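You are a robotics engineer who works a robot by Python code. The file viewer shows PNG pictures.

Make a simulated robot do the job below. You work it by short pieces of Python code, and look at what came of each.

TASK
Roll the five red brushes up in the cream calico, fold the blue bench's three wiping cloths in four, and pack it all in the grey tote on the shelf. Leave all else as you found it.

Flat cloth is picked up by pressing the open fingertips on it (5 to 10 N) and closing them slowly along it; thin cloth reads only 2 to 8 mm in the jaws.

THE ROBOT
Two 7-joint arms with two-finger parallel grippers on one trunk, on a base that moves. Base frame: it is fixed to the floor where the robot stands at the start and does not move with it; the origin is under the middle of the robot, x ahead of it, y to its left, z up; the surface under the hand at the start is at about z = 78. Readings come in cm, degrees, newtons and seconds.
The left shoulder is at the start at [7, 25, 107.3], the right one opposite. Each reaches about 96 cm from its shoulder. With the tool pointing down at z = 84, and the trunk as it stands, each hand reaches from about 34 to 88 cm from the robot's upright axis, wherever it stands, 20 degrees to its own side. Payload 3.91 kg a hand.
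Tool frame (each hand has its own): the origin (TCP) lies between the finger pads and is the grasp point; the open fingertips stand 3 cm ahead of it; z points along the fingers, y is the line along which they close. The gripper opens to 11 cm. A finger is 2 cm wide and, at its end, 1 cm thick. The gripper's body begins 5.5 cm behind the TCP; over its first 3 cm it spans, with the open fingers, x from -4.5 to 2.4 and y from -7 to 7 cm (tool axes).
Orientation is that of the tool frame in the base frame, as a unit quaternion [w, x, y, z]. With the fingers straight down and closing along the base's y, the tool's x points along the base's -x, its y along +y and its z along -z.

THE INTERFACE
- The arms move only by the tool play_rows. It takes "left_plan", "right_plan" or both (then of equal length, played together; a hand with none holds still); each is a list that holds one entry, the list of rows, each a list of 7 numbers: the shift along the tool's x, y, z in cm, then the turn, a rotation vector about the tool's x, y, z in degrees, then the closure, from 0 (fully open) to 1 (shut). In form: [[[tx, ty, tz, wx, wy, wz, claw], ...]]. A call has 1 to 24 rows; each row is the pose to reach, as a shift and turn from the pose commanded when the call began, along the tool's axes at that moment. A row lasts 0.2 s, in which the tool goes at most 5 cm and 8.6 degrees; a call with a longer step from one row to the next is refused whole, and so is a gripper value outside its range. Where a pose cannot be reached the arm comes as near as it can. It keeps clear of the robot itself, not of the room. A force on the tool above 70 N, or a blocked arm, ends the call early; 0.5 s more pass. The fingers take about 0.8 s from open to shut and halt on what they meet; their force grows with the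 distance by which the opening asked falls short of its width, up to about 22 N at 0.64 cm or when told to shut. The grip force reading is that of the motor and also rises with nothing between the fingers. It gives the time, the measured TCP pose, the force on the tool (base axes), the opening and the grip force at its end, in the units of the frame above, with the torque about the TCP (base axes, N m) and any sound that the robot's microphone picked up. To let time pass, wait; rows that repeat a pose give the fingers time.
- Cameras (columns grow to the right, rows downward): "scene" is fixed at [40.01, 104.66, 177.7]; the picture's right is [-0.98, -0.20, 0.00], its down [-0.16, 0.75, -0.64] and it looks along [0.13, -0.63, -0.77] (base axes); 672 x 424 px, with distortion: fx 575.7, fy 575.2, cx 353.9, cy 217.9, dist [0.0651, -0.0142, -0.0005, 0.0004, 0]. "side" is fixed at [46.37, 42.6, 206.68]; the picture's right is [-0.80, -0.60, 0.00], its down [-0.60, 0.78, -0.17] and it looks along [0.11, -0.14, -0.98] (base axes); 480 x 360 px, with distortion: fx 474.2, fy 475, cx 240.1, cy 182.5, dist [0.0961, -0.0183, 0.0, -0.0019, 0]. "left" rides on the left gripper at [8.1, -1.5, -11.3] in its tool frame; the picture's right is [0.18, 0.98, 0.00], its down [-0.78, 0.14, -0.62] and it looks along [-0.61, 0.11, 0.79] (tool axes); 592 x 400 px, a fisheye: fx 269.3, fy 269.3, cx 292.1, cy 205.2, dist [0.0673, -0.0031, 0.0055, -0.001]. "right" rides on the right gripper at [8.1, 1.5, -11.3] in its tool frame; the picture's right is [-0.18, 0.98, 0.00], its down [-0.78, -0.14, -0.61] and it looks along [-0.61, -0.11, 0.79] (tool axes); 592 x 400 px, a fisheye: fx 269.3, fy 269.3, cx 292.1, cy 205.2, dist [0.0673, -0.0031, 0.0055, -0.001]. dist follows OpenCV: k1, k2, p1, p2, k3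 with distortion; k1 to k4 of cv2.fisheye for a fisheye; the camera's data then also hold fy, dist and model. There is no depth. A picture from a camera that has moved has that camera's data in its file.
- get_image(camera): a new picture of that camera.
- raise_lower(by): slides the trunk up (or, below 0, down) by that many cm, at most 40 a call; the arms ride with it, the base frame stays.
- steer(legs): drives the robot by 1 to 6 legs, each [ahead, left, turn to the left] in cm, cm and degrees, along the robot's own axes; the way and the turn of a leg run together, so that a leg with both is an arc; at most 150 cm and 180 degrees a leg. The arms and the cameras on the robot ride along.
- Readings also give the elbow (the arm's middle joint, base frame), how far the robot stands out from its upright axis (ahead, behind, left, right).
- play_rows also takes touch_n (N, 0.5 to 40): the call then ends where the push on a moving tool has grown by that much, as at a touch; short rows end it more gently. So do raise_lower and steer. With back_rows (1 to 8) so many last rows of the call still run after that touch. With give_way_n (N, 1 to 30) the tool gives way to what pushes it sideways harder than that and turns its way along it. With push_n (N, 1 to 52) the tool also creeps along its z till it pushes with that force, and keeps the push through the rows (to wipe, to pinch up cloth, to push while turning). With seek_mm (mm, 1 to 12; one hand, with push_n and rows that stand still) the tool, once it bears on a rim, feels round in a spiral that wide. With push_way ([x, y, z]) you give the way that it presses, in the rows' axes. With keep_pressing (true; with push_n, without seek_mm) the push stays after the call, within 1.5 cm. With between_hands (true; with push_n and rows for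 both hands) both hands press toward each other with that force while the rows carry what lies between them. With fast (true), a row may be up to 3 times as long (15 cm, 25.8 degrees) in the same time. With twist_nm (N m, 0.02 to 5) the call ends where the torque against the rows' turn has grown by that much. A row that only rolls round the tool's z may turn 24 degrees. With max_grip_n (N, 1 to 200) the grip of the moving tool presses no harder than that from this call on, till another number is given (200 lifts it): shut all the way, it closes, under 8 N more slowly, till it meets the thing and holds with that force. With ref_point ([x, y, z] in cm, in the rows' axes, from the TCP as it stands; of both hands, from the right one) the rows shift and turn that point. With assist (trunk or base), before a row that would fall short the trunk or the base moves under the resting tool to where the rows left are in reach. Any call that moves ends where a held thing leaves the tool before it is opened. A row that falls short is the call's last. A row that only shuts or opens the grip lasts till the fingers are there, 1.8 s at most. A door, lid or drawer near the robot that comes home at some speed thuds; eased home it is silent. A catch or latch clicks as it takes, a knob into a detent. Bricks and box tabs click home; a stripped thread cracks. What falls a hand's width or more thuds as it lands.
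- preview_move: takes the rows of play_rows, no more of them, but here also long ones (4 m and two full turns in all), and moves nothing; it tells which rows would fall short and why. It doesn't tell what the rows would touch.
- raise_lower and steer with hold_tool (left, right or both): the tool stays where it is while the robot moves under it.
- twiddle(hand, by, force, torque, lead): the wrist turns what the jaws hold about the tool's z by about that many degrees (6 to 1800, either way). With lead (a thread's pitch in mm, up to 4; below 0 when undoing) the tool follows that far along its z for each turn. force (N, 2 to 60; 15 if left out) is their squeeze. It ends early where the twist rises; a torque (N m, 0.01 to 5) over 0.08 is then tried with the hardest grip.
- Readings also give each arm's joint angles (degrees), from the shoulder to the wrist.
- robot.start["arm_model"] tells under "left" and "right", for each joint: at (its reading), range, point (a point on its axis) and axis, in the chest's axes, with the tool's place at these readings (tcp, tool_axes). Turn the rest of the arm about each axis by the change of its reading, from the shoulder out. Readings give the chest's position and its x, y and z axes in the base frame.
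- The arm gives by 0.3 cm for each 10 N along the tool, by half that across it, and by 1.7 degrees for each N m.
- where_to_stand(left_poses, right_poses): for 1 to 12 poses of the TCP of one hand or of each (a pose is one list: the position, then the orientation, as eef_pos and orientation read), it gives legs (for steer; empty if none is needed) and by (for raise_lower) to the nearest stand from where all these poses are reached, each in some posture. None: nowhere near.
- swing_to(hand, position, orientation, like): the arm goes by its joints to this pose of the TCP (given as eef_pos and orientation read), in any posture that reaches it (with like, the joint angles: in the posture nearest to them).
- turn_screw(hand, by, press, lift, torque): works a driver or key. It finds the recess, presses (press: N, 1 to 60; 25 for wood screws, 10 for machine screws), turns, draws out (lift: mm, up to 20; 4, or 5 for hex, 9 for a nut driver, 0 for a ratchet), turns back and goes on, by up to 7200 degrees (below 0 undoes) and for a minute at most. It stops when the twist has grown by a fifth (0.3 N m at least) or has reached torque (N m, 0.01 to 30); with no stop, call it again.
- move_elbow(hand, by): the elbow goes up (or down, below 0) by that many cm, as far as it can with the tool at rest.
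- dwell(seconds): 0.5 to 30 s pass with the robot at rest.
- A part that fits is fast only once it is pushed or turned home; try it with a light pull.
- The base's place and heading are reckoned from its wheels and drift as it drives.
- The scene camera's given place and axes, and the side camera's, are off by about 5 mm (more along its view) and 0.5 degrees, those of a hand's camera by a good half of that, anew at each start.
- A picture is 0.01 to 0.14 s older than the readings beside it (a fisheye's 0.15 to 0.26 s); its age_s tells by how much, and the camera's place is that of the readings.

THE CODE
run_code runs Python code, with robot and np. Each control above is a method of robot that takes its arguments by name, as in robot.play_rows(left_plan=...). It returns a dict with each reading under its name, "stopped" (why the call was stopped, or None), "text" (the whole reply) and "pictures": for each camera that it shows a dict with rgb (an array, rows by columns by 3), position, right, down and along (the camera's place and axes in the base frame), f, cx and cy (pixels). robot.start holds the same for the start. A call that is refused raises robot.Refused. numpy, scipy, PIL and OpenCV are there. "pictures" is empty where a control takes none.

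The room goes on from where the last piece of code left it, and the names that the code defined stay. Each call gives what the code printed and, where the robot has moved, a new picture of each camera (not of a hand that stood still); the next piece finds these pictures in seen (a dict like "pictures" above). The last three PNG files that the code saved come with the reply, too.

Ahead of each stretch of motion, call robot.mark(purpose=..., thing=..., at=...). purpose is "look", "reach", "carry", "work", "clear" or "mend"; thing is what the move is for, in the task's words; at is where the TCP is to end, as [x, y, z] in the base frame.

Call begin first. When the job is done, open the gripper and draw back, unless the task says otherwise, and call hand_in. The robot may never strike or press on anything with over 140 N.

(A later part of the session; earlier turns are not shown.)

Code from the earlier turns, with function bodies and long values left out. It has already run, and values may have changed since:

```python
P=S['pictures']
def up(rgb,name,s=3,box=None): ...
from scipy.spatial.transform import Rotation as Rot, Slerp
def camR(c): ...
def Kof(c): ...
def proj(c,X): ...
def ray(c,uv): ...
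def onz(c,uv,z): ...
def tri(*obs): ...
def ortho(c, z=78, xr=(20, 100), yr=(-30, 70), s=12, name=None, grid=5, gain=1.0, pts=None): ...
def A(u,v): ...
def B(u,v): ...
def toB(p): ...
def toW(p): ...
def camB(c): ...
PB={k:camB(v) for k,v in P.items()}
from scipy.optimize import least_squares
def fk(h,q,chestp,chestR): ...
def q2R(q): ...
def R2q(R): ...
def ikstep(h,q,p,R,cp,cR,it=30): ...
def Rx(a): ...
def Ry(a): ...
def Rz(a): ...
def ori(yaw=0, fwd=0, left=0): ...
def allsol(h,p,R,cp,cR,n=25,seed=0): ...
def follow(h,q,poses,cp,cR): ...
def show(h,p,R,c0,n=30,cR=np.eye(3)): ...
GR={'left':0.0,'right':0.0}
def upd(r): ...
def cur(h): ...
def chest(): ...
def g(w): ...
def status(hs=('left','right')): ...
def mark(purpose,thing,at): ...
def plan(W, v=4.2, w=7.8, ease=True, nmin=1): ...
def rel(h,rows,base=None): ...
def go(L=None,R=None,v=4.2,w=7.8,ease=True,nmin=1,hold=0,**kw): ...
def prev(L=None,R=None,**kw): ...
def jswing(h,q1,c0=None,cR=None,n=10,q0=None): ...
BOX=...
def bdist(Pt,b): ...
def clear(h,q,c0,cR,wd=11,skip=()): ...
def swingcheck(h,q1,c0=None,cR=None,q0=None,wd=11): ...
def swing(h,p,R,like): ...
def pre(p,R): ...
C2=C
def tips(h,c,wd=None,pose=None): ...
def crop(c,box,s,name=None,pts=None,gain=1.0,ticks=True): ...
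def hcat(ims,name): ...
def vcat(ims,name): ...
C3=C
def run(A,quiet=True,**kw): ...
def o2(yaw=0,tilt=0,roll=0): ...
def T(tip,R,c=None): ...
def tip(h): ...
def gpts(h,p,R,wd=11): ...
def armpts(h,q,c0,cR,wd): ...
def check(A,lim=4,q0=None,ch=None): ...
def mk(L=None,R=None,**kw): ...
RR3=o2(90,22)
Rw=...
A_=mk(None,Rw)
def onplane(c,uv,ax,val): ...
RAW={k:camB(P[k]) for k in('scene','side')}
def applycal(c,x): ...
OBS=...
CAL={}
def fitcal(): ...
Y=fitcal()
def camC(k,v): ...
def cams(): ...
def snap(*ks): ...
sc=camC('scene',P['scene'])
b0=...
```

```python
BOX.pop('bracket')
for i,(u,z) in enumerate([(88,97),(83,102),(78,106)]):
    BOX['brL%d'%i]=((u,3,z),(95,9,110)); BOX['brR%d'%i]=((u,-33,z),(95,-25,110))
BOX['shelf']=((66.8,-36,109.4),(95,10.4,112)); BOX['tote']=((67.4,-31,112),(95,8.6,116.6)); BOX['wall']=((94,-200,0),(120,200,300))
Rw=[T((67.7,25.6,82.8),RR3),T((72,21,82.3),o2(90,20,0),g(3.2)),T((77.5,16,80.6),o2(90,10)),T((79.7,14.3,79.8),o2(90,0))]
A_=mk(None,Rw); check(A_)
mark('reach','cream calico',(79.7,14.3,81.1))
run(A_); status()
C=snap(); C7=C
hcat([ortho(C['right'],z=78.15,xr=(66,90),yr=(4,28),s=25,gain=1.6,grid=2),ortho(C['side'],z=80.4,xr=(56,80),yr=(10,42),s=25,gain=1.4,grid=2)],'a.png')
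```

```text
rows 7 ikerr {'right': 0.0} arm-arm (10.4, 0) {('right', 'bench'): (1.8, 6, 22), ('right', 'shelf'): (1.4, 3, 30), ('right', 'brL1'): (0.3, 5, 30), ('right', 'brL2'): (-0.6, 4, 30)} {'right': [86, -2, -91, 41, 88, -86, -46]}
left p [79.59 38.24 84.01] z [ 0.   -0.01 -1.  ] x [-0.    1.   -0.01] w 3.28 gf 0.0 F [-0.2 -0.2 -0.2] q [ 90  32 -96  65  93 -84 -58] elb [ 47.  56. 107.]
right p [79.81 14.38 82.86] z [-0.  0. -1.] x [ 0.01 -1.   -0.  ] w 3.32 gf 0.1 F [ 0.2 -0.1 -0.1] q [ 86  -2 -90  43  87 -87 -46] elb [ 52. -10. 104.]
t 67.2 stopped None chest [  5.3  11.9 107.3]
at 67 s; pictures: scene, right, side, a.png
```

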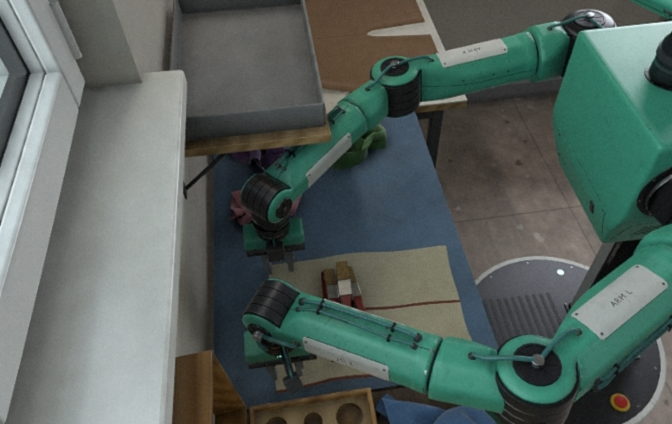

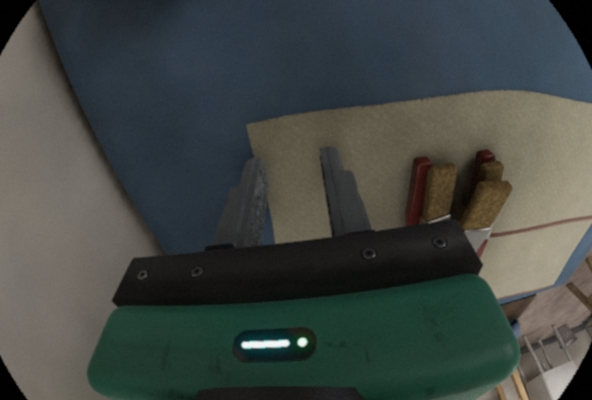

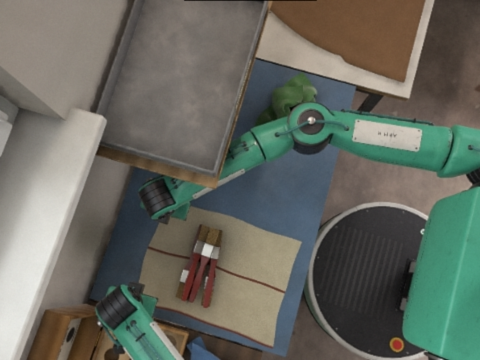

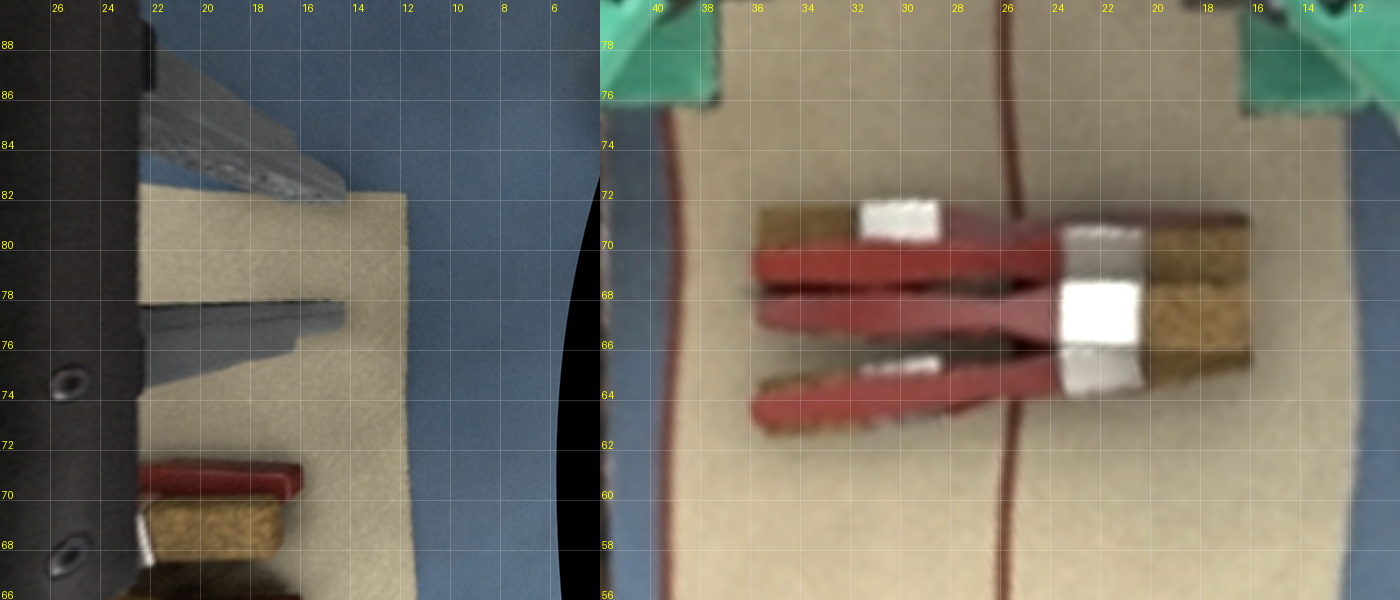

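```python
R0L=o2(-90); R0R=o2(90)
Lw=[T((76,36,83),R0L,g(7)),T((68,30,83),R0L,g(10.6)),T((67.4,29.5,80.5),R0L)]
A_=mk(Lw,None,v=3.5); check(A_)
mark('mend','red brushes',(66.2,29.5,81.5))
run(A_)
go([T((67.4,29.5,78.5),R0L)],v=0.8,touch_n=2.5); status(['left'])
```

```text
rows 6 ikerr {'left': 0.0} arm-arm (8.3, 5) {('left', 'bench'): (2.5, 5, 22), ('left', 'lid'): (3.9, 0, 30)} {'left': [90, 37, -98, 93, 90, -83, -34]}
left p [67.44 29.53 81.45] z [ 0. -0. -1.] x [-0.  1. -0.] w 10.58 gf 0.0 F [ 0.1 -0.4 -0.1] q [ 89  37 -98  93  88 -81 -33] elb [ 45.  59. 106.]
t 70.2 stopped None chest [  5.3  11.8 107.4]
at 70 s; pictures: scene, left, side
```

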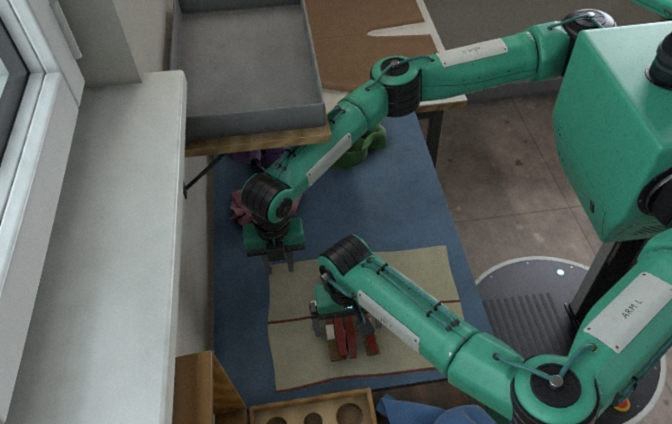

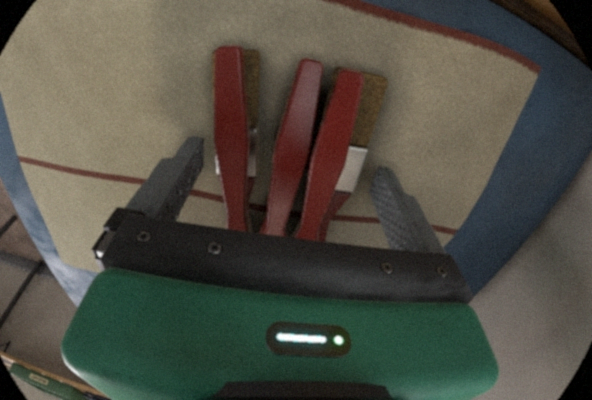

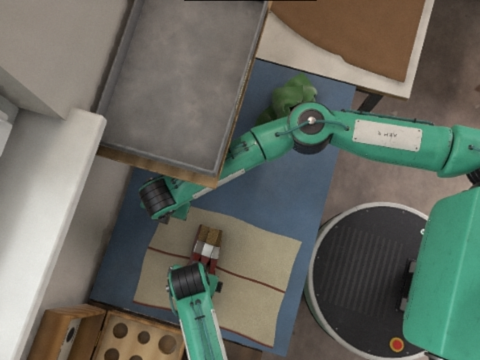

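```python
go([T((66.1,29.5,78.55),R0L,g(5.3))],ease=False,nmin=10,hold=2,max_grip_n=6); status(['left'])
C=snap('left','side','right')
hcat([ortho(C['left'],z=79.3,xr=(54,86),yr=(20,44),s=22,gain=1.6,grid=2),ortho(C['side'],z=80.4,xr=(54,86),yr=(8,42),s=22,gain=1.4,grid=2)],'a.png')
```

```text
left p [66.1  29.46 81.58] z [ 0.  0. -1.] x [0. 1. 0.] w 7.83 gf 4.0 F [ 0.7 -0.4 -1.2] q [ 89  38 -98  96  88 -82 -32] elb [ 45.  59. 107.]
t 72.8 stopped None chest [  5.3  11.8 107.4]
at 74 s; pictures: scene, left, side, a.png
```

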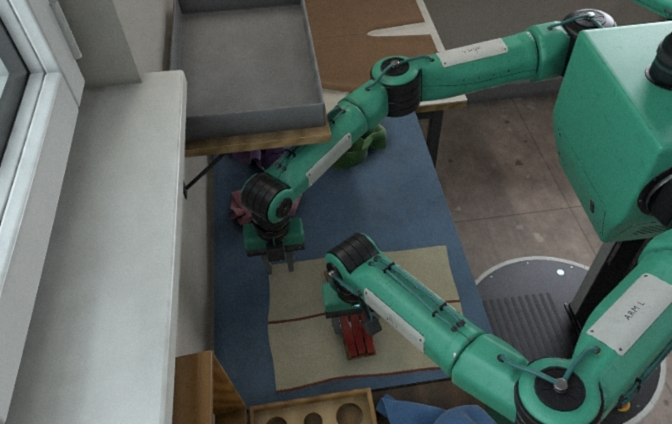

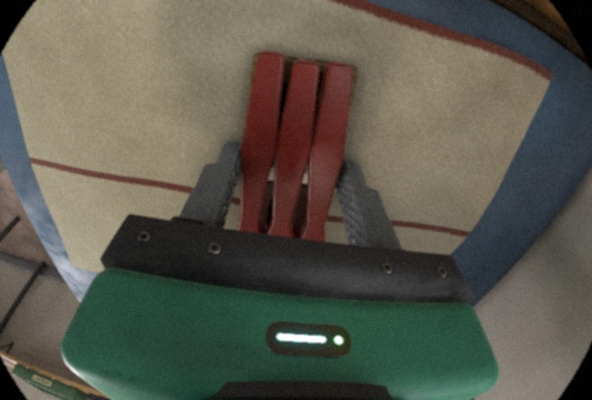

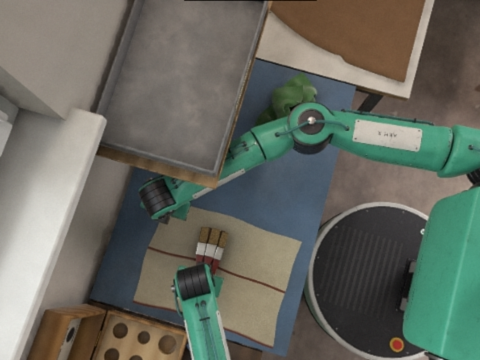

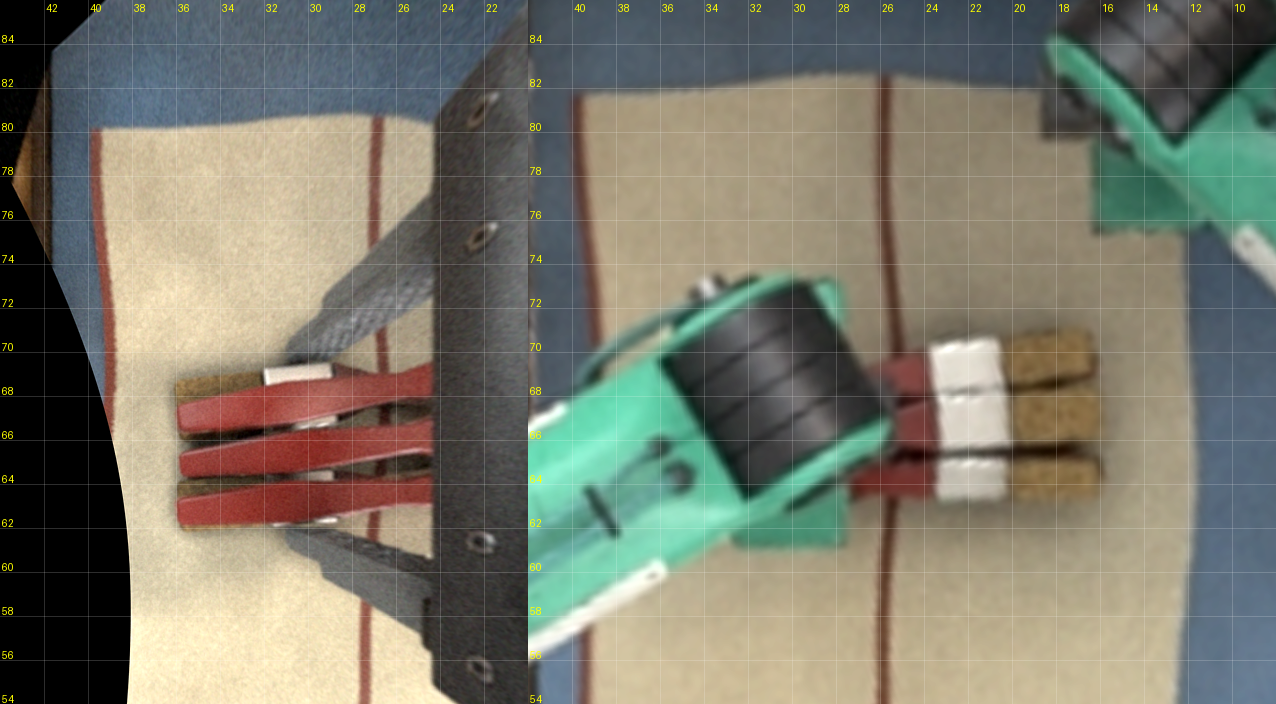

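```python
r=robot.get_image(camera='left'); print(r['text'])
up(r['pictures']['left']['rgb'],'a.png',5,(190,30,420,260))
```

```text
taken
at 76 s; pictures: a.png
```

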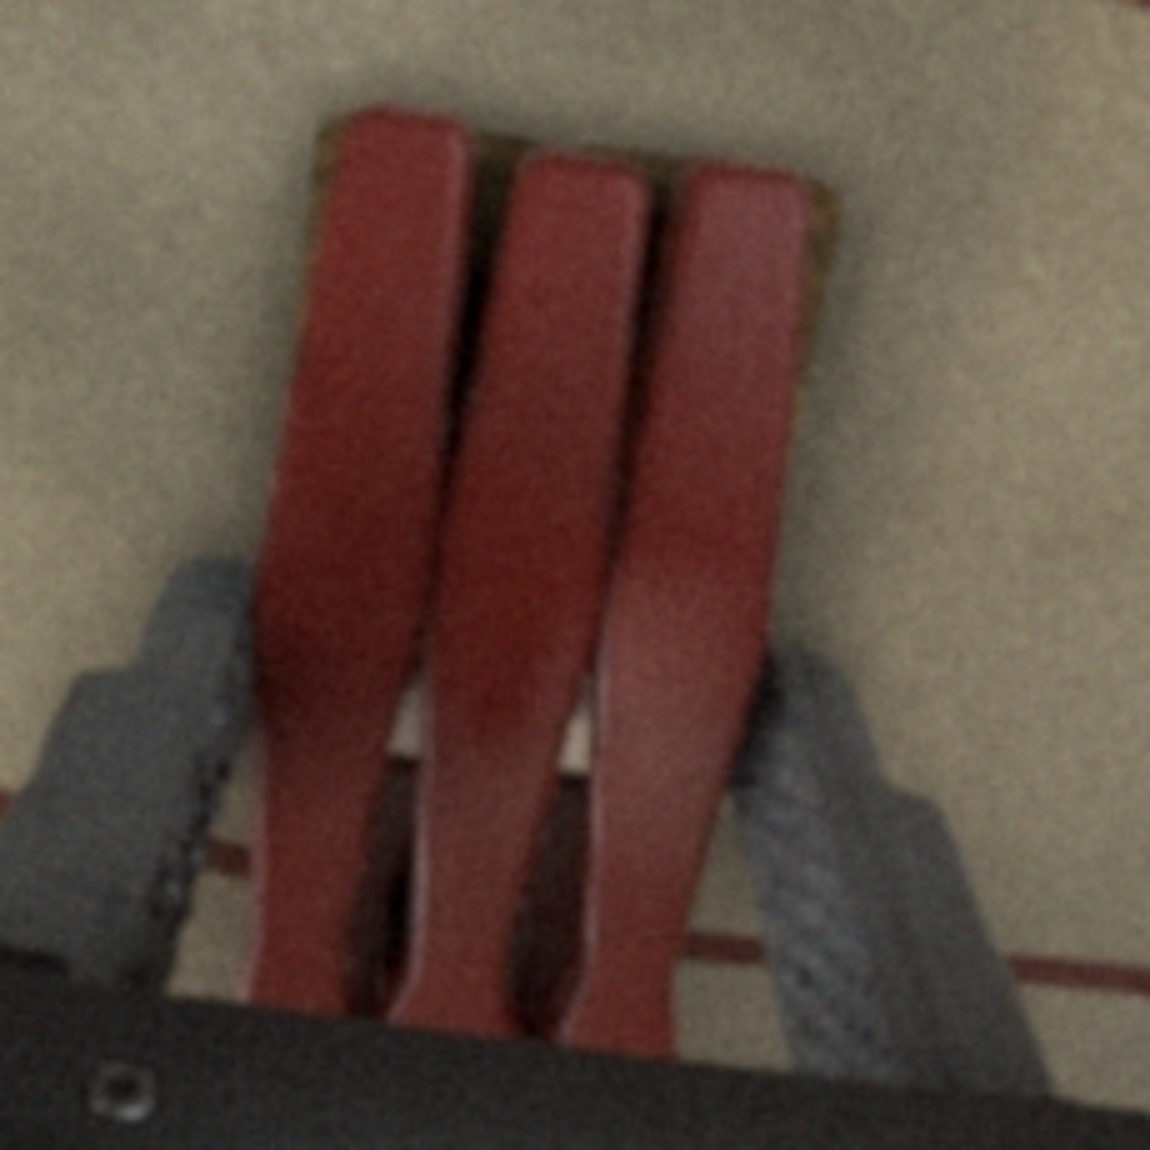

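```python
mark('clear','red brushes',(68,31,86))
go([(None,None,g(7.2))],ease=False,hold=1,max_grip_n=200); status(['left'])
mark('reach','cream calico',(79.4,38.0,81.1))
Lw=[T((66.1,29.7,81.6),R0L),T((72,34,82.5),R0L,g(3.3)),T((78.5,37.6,81.0),R0L),T((79.35,38.0,79.6),R0L)]
go(Lw,None,v=3.5); status()
C=snap()
hcat([ortho(C['left'],z=78.15,xr=(54,86),yr=(20,44),s=22,gain=1.6,grid=2),ortho(C['side'],z=80.4,xr=(54,86),yr=(8,42),s=22,gain=1.4,grid=2)],'a.png')
```

```text
left p [66.1  29.51 81.65] z [ 0.  0. -1.] x [0. 1. 0.] w 7.16 gf 0.0 F [ 0.5 -0.2 -0.2] q [ 89  38 -98  96  88 -82 -32] elb [ 45.  59. 107.]
t 77.8 stopped None chest [  5.3  11.8 107.4]
left p [79.35 37.97 82.54] z [-0. -0. -1.] x [ 0.  1. -0.] w 3.32 gf 0.0 F [-0.2  0.2  0.2] q [ 89  32 -97  64  92 -83 -58] elb [ 47.  56. 106.]
right p [79.8  14.36 82.88] z [ 0.  0. -1.] x [ 0.01 -1.    0.  ] w 3.32 gf 0.0 F [ 0.3 -0.3  0.1] q [ 86  -2 -91  43  88 -86 -46] elb [ 52. -10. 105.]
t 79.6 stopped None chest [  5.3  11.8 107.3]
at 80 s; pictures: scene, left, side, a.png
```

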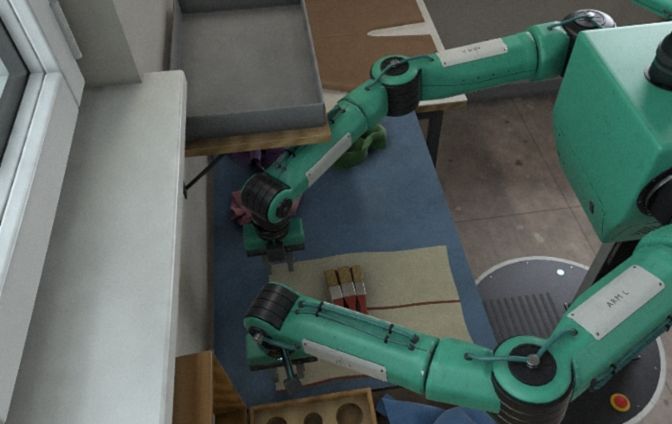

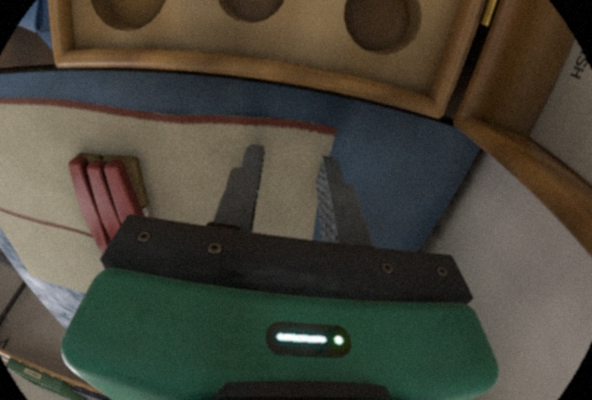

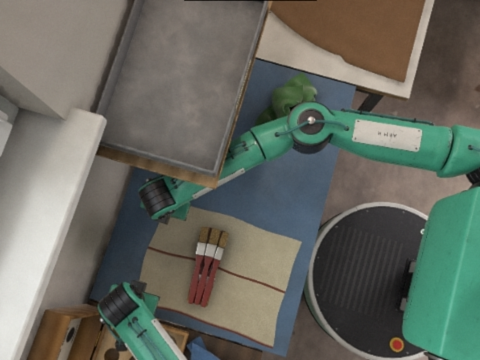

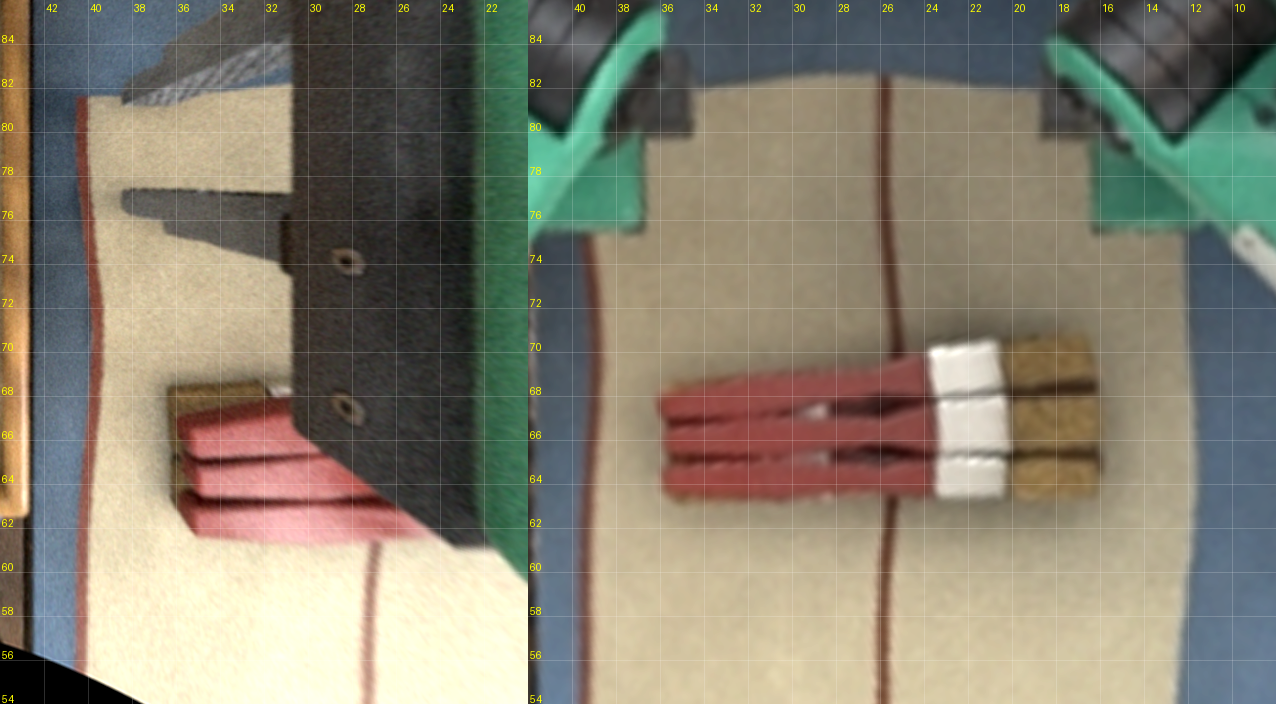

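```python
def still(hs,cs,shift=None):
    A={}
    for h in hs:
        p,R=cur(h); A[h]=[(p+(0 if shift is None else np.array(shift[h])*s),R,c) for c,s in cs[h]]
    return A
def pinch(hs,force=7,n=8,shift=None,pre=4):
    cs={h:[(GR[h],0)]*pre+[(GR[h]+(1-GR[h])*k/n,k/n) for k in range(1,n+1)]+[(1.0,1)]*2 for h in hs}
    return run(still(hs,cs,shift),push_n=force)
mark('work','cream calico',(79.4,38.0,81.1))
go([T((79.3,38.0,78.5),R0L)],[T((79.9,14.2,78.5),R0R)],v=0.8,touch_n=3); status()
pinch(['left','right']); status()
```

```text
left p [79.37 37.96 81.44] z [-0. -0. -1.] x [ 0.  1. -0.] w 3.32 gf 0.2 F [ 0.2 -0.4  0. ] q [ 88  32 -97  64  92 -82 -58] elb [ 47.  56. 106.]
right p [79.85 14.2  81.48] z [-0. -0. -1.] x [-0. -1.  0.] w 3.32 gf 0.2 F [ 0.  -0.2  0. ] q [ 85  -2 -91  42  87 -86 -46] elb [ 51. -10. 104.]
t 80.6 stopped None chest [  5.3  11.8 107.3]
left p [79.34 37.92 80.81] z [ 0.01  0.   -1.  ] x [-0.  1.  0.] w 0.21 gf 9.0 F [-0.8 -0.8  7.1] q [ 87  32 -96  64  91 -81 -57] elb [ 47.  56. 105.]
right p [79.85 14.22 81.27] z [ 0.01 -0.   -1.  ] x [-0. -1.  0.] w 0.8 gf 13.2 F [-0.5 -0.5  7.3] q [ 85  -2 -91  42  86 -85 -46] elb [ 51. -10. 104.]
t 89.0 stopped None chest [  5.2  11.8 107.3]
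at 89 s; pictures: scene, right, left, side
```

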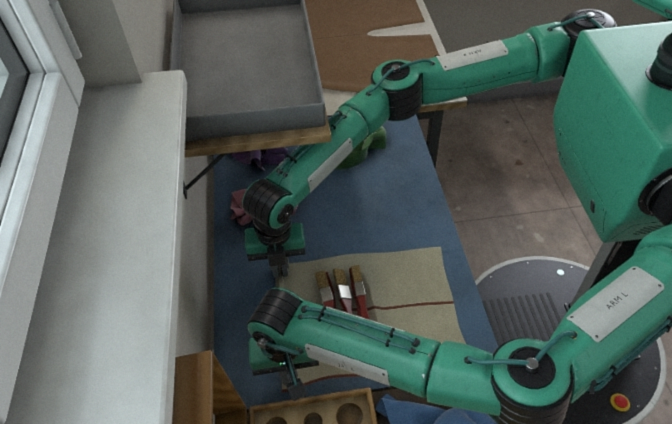

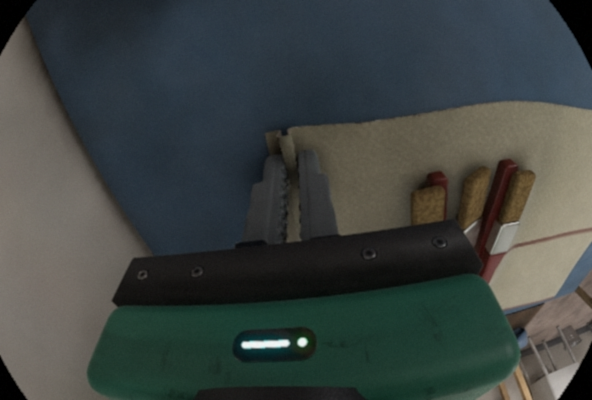

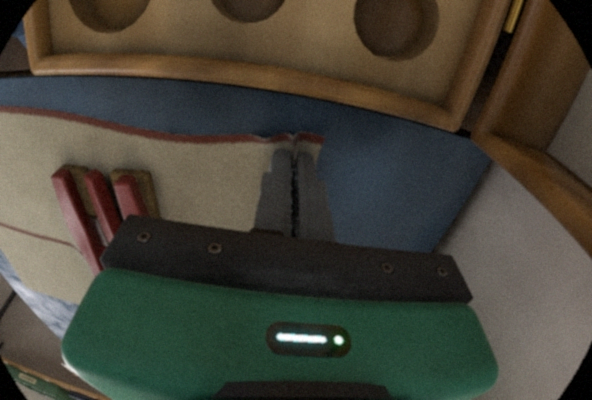

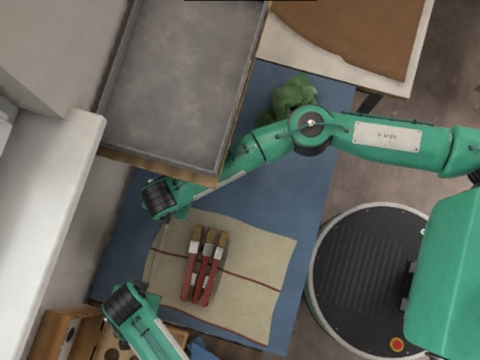

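```python
C=snap()
hcat([crop(C['left'],(230,100,360,250),5,gain=1.9),crop(C['right'],(230,100,360,250),5,gain=1.9)],'a.png')
ortho(C['side'],z=79.5,xr=(42,88),yr=(6,44),s=22,gain=1.4,grid=2,name='b.png')
hcat([crop(C['left'],(30,140,180,290),5,gain=1.9),crop(C['right'],(400,140,550,290),5,gain=1.9)],'c.png')
```

```text
at 89 s; pictures: a.png, b.png, c.png
```

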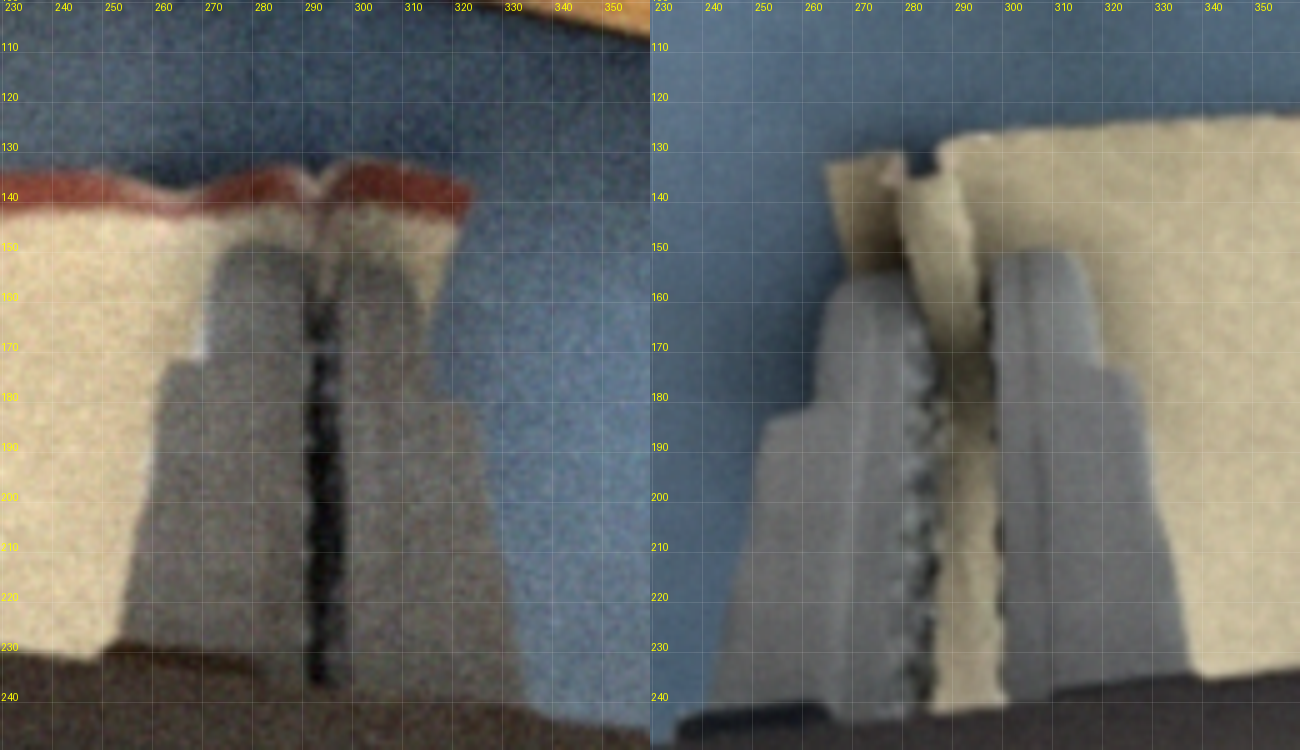

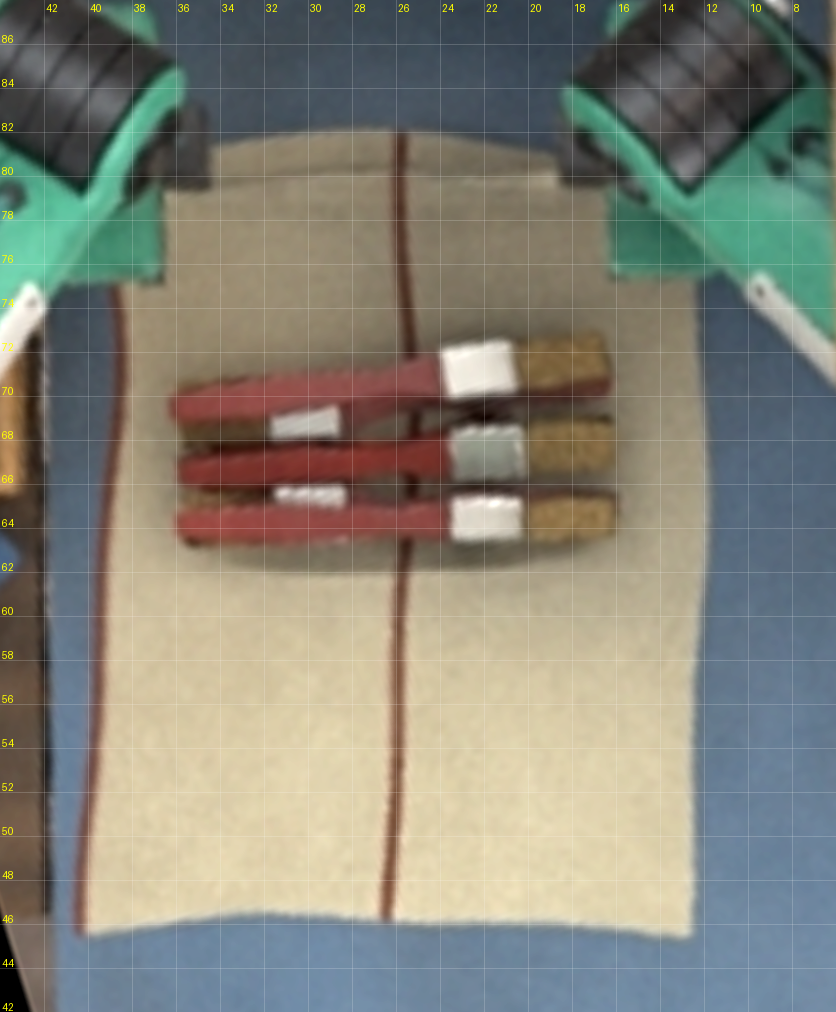

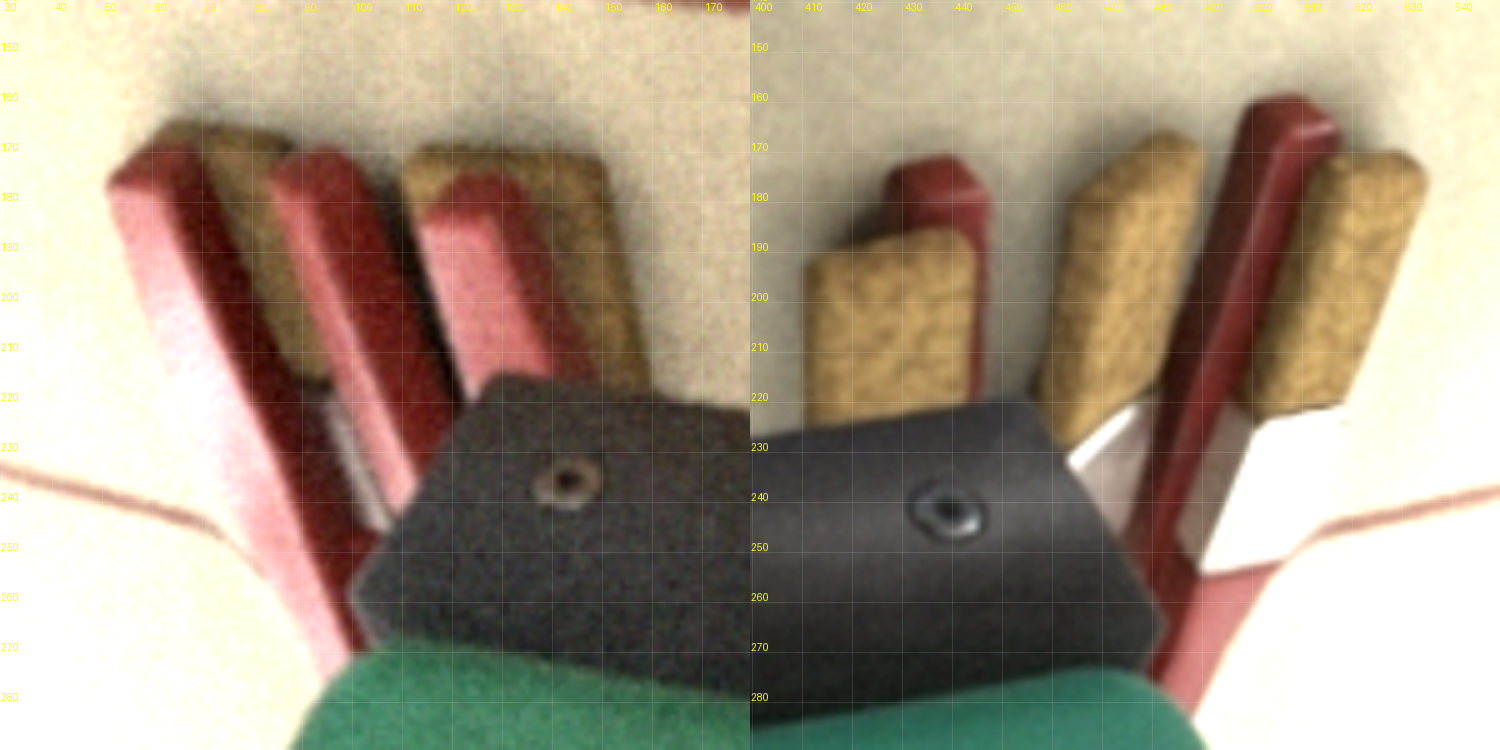

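```python
def both(u,z,fwd,vl,vr,c=None,du=0.5,out=0): 
    return T((u-du/2,vl,z),ori(-90,fwd,-out),c),T((u+du/2,vr,z),ori(90,fwd,out),c)
def LR(ws): return [w[0] for w in ws],[w[1] for w in ws]
Lw,Rw=LR([both(78.8,80.5,12,38.0,14.2),both(76,83.3,27,38.0,14.2),both(72.5,84.5,38,38.0,14.2)])
A_=mk(Lw,Rw,v=1.8,w=5); check(A_)
mark('work','cream calico',(59,38,82.5))
run(A_); status()
```

```text
rows 9 ikerr {'left': 0.0, 'right': 0.0} arm-arm (12.5, 0) {('left', 'bench'): (0.4, 0, 18), ('left', 'brown'): (3.5, 4, 20), ('left', 'lid'): (3.5, 0, 15), ('right', 'bench'): (0.7, 0, 22), ('right', 'shelf'): (1.1, 3, 33), ('right', 'tote'): (3.8, 3, 33), ('right', 'brL1'): (1.3, 0, 30), ('right', 'brL2'): (1.5, 1, 30)} {'left': [90, 54, -99, 111, 52, -64, -22], 'right': [92, 14, -101, 95, 52, -76, -1]}
left p [70.44 37.99 86.59] z [ 0.61 -0.01 -0.79] x [ 0.01  1.   -0.  ] w 0.21 gf 9.1 F [-0.3 -1.8 -0.1] q [ 90  54 -98 111  52 -64 -22] elb [ 37.  68. 107.]
right p [70.93 14.2  86.5 ] z [ 0.61  0.   -0.79] x [-0.   -1.   -0.01] w 0.73 gf 17.4 F [-0.3  2.   0.9] q [  92   15 -100   96   52  -76   -1] elb [ 51. -22. 108.]
t 91.5 stopped None chest [  5.2  11.9 107.3]
at 91 s; pictures: scene, right, left, side
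```

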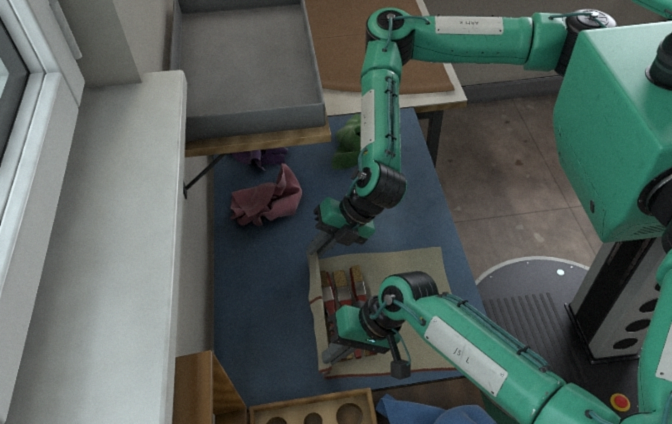

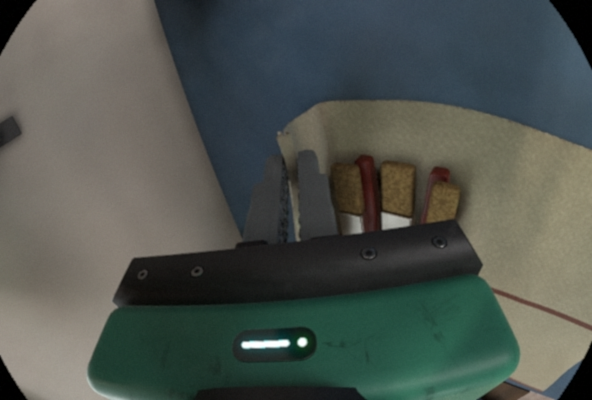

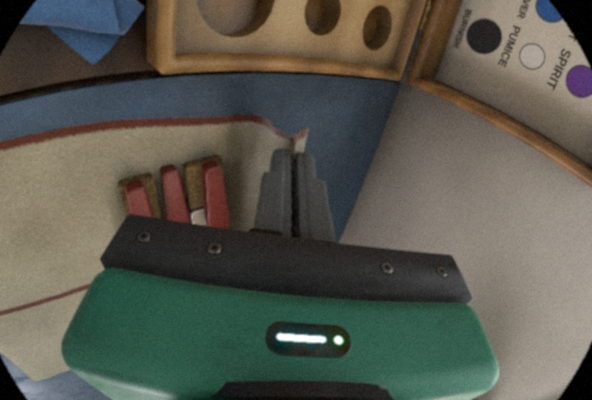

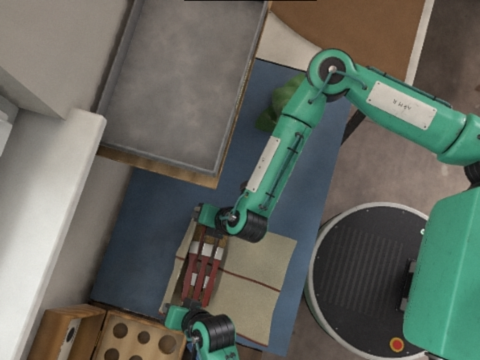

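```python
C=snap()
ortho(C['side'],z=79.5,xr=(42,88),yr=(6,44),s=22,gain=1.4,grid=2,name='b.png')
hcat([crop(C['left'],(100,90,340,250),3.3,gain=1.7),crop(C['right'],(250,90,490,250),3.3,gain=1.7)],'a.png')
crop(C['scene'],(280,220,420,400),6,gain=1.7,name='c.png')
```

```text
at 91 s; pictures: b.png, a.png, c.png
```

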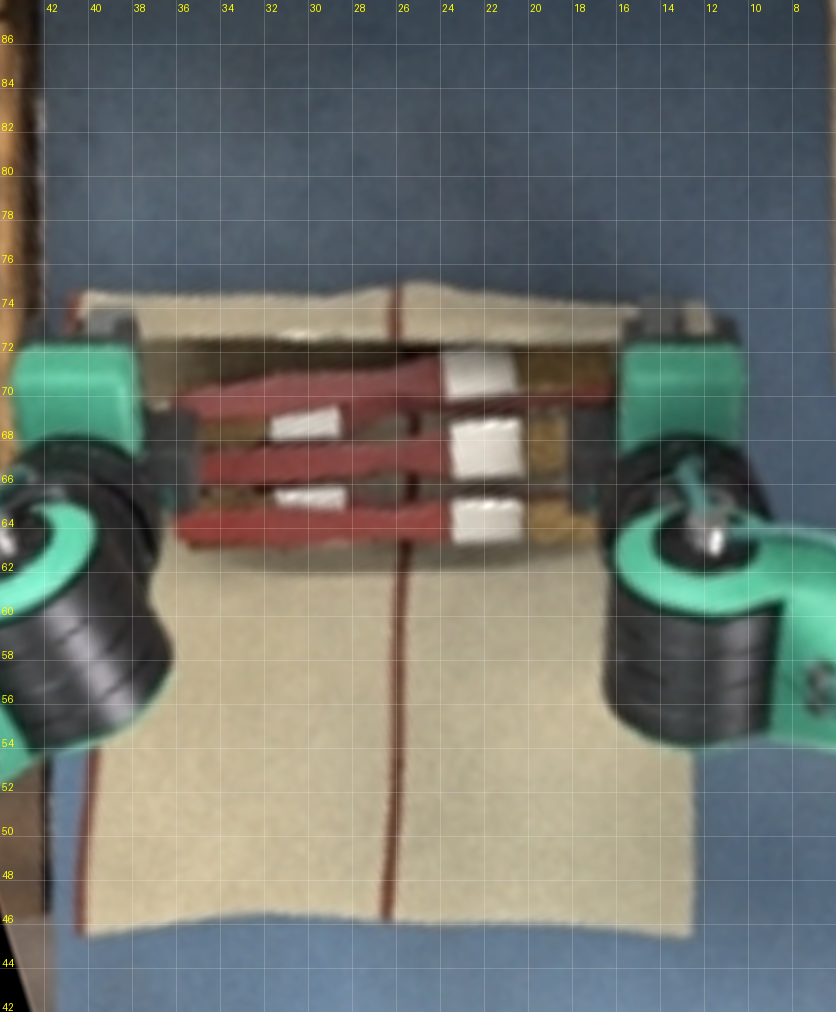

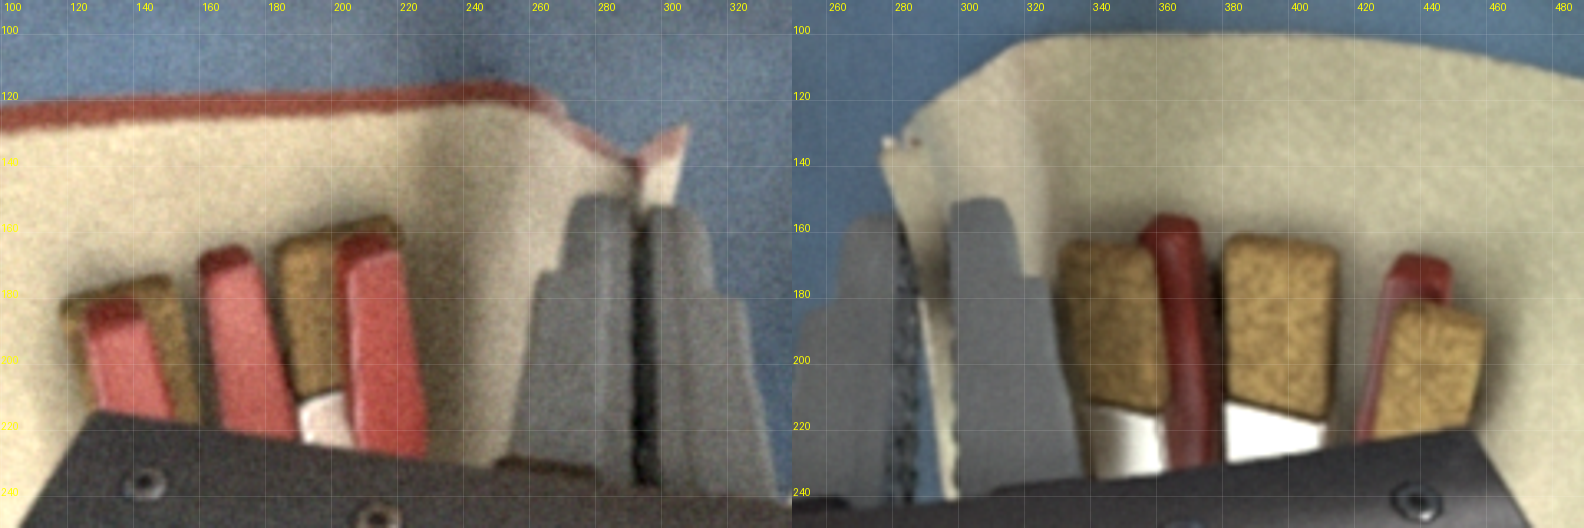

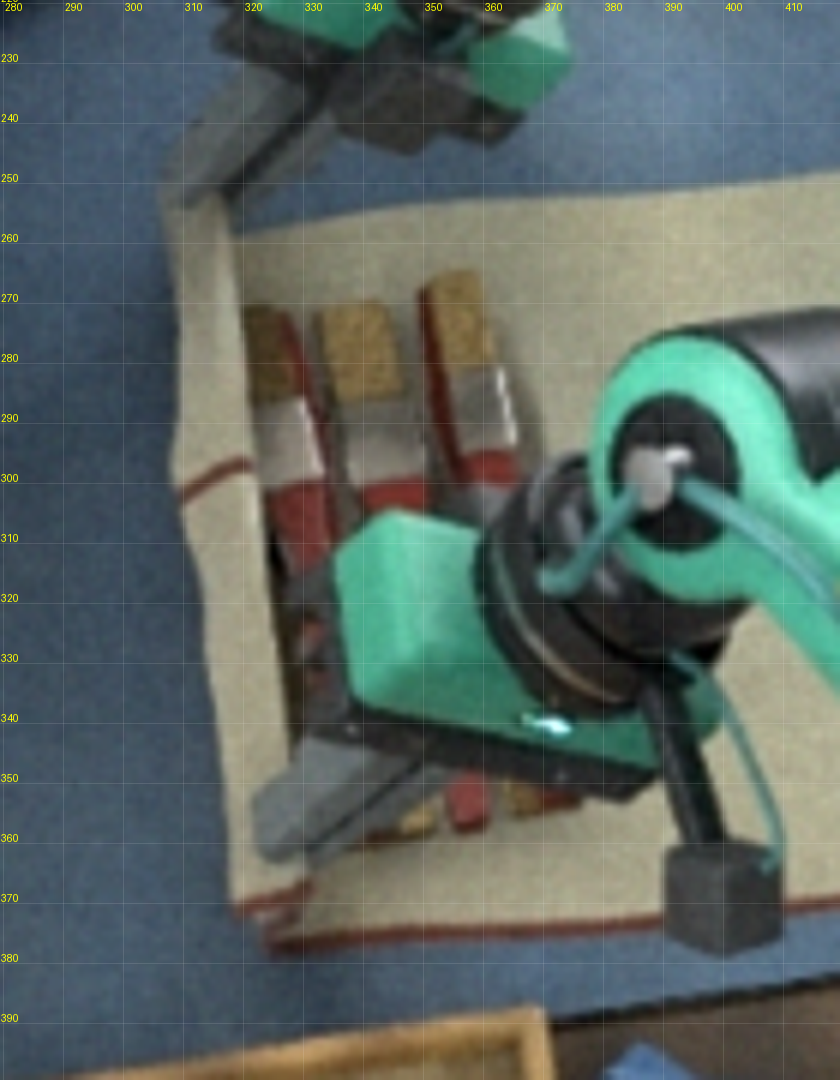

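```python
Lw,Rw=LR([both(68,84.0,42,37.9,14.3,du=0.3),both(63.5,82.6,45,37.9,14.3,du=0),both(61,80.8,45,37.9,14.3,du=0)])
A_=mk(Lw,Rw,v=1.2,w=5); check(A_)
run(A_); status()
C=snap()
ortho(C['side'],z=80,xr=(42,88),yr=(6,44),s=22,gain=1.4,grid=2,name='b.png')
hcat([crop(C['left'],(160,60,420,250),3,gain=1.7),crop(C['right'],(160,60,420,250),3,gain=1.7)],'a.png')
crop(C['scene'],(290,220,450,400),6,gain=1.7,name='c.png')
```

```text
rows 12 ikerr {'left': 0.0, 'right': 0.0} arm-arm (12.4, 3) {('left', 'bench'): (2.1, 11, 20), ('left', 'brown'): (2.4, 11, 3), ('right', 'bench'): (2.1, 11, 24)} {'left': [82, 63, -102, 132, 29, -68, -5], 'right': [88, 14, -106, 115, 38, -88, 19]}
left p [58.85 37.92 82.81] z [ 0.71  0.   -0.71] x [-0.  1.  0.] w 0.21 gf 8.9 F [ 0.2 -1.9  0.2] q [  82   63 -102  132   28  -69   -5] elb [ 32.  71. 104.]
right p [58.83 14.28 82.93] z [ 0.71 -0.01 -0.71] x [ 0.   -1.    0.01] w 0.21 gf 12.7 F [-0.2  1.8  0.8] q [  88   14 -106  115   38  -89   18] elb [ 51. -21. 106.]
t 94.3 stopped None chest [  5.2  11.9 107.3]
at 94 s; pictures: scene, right, left, side, b.png, a.png, c.png
```

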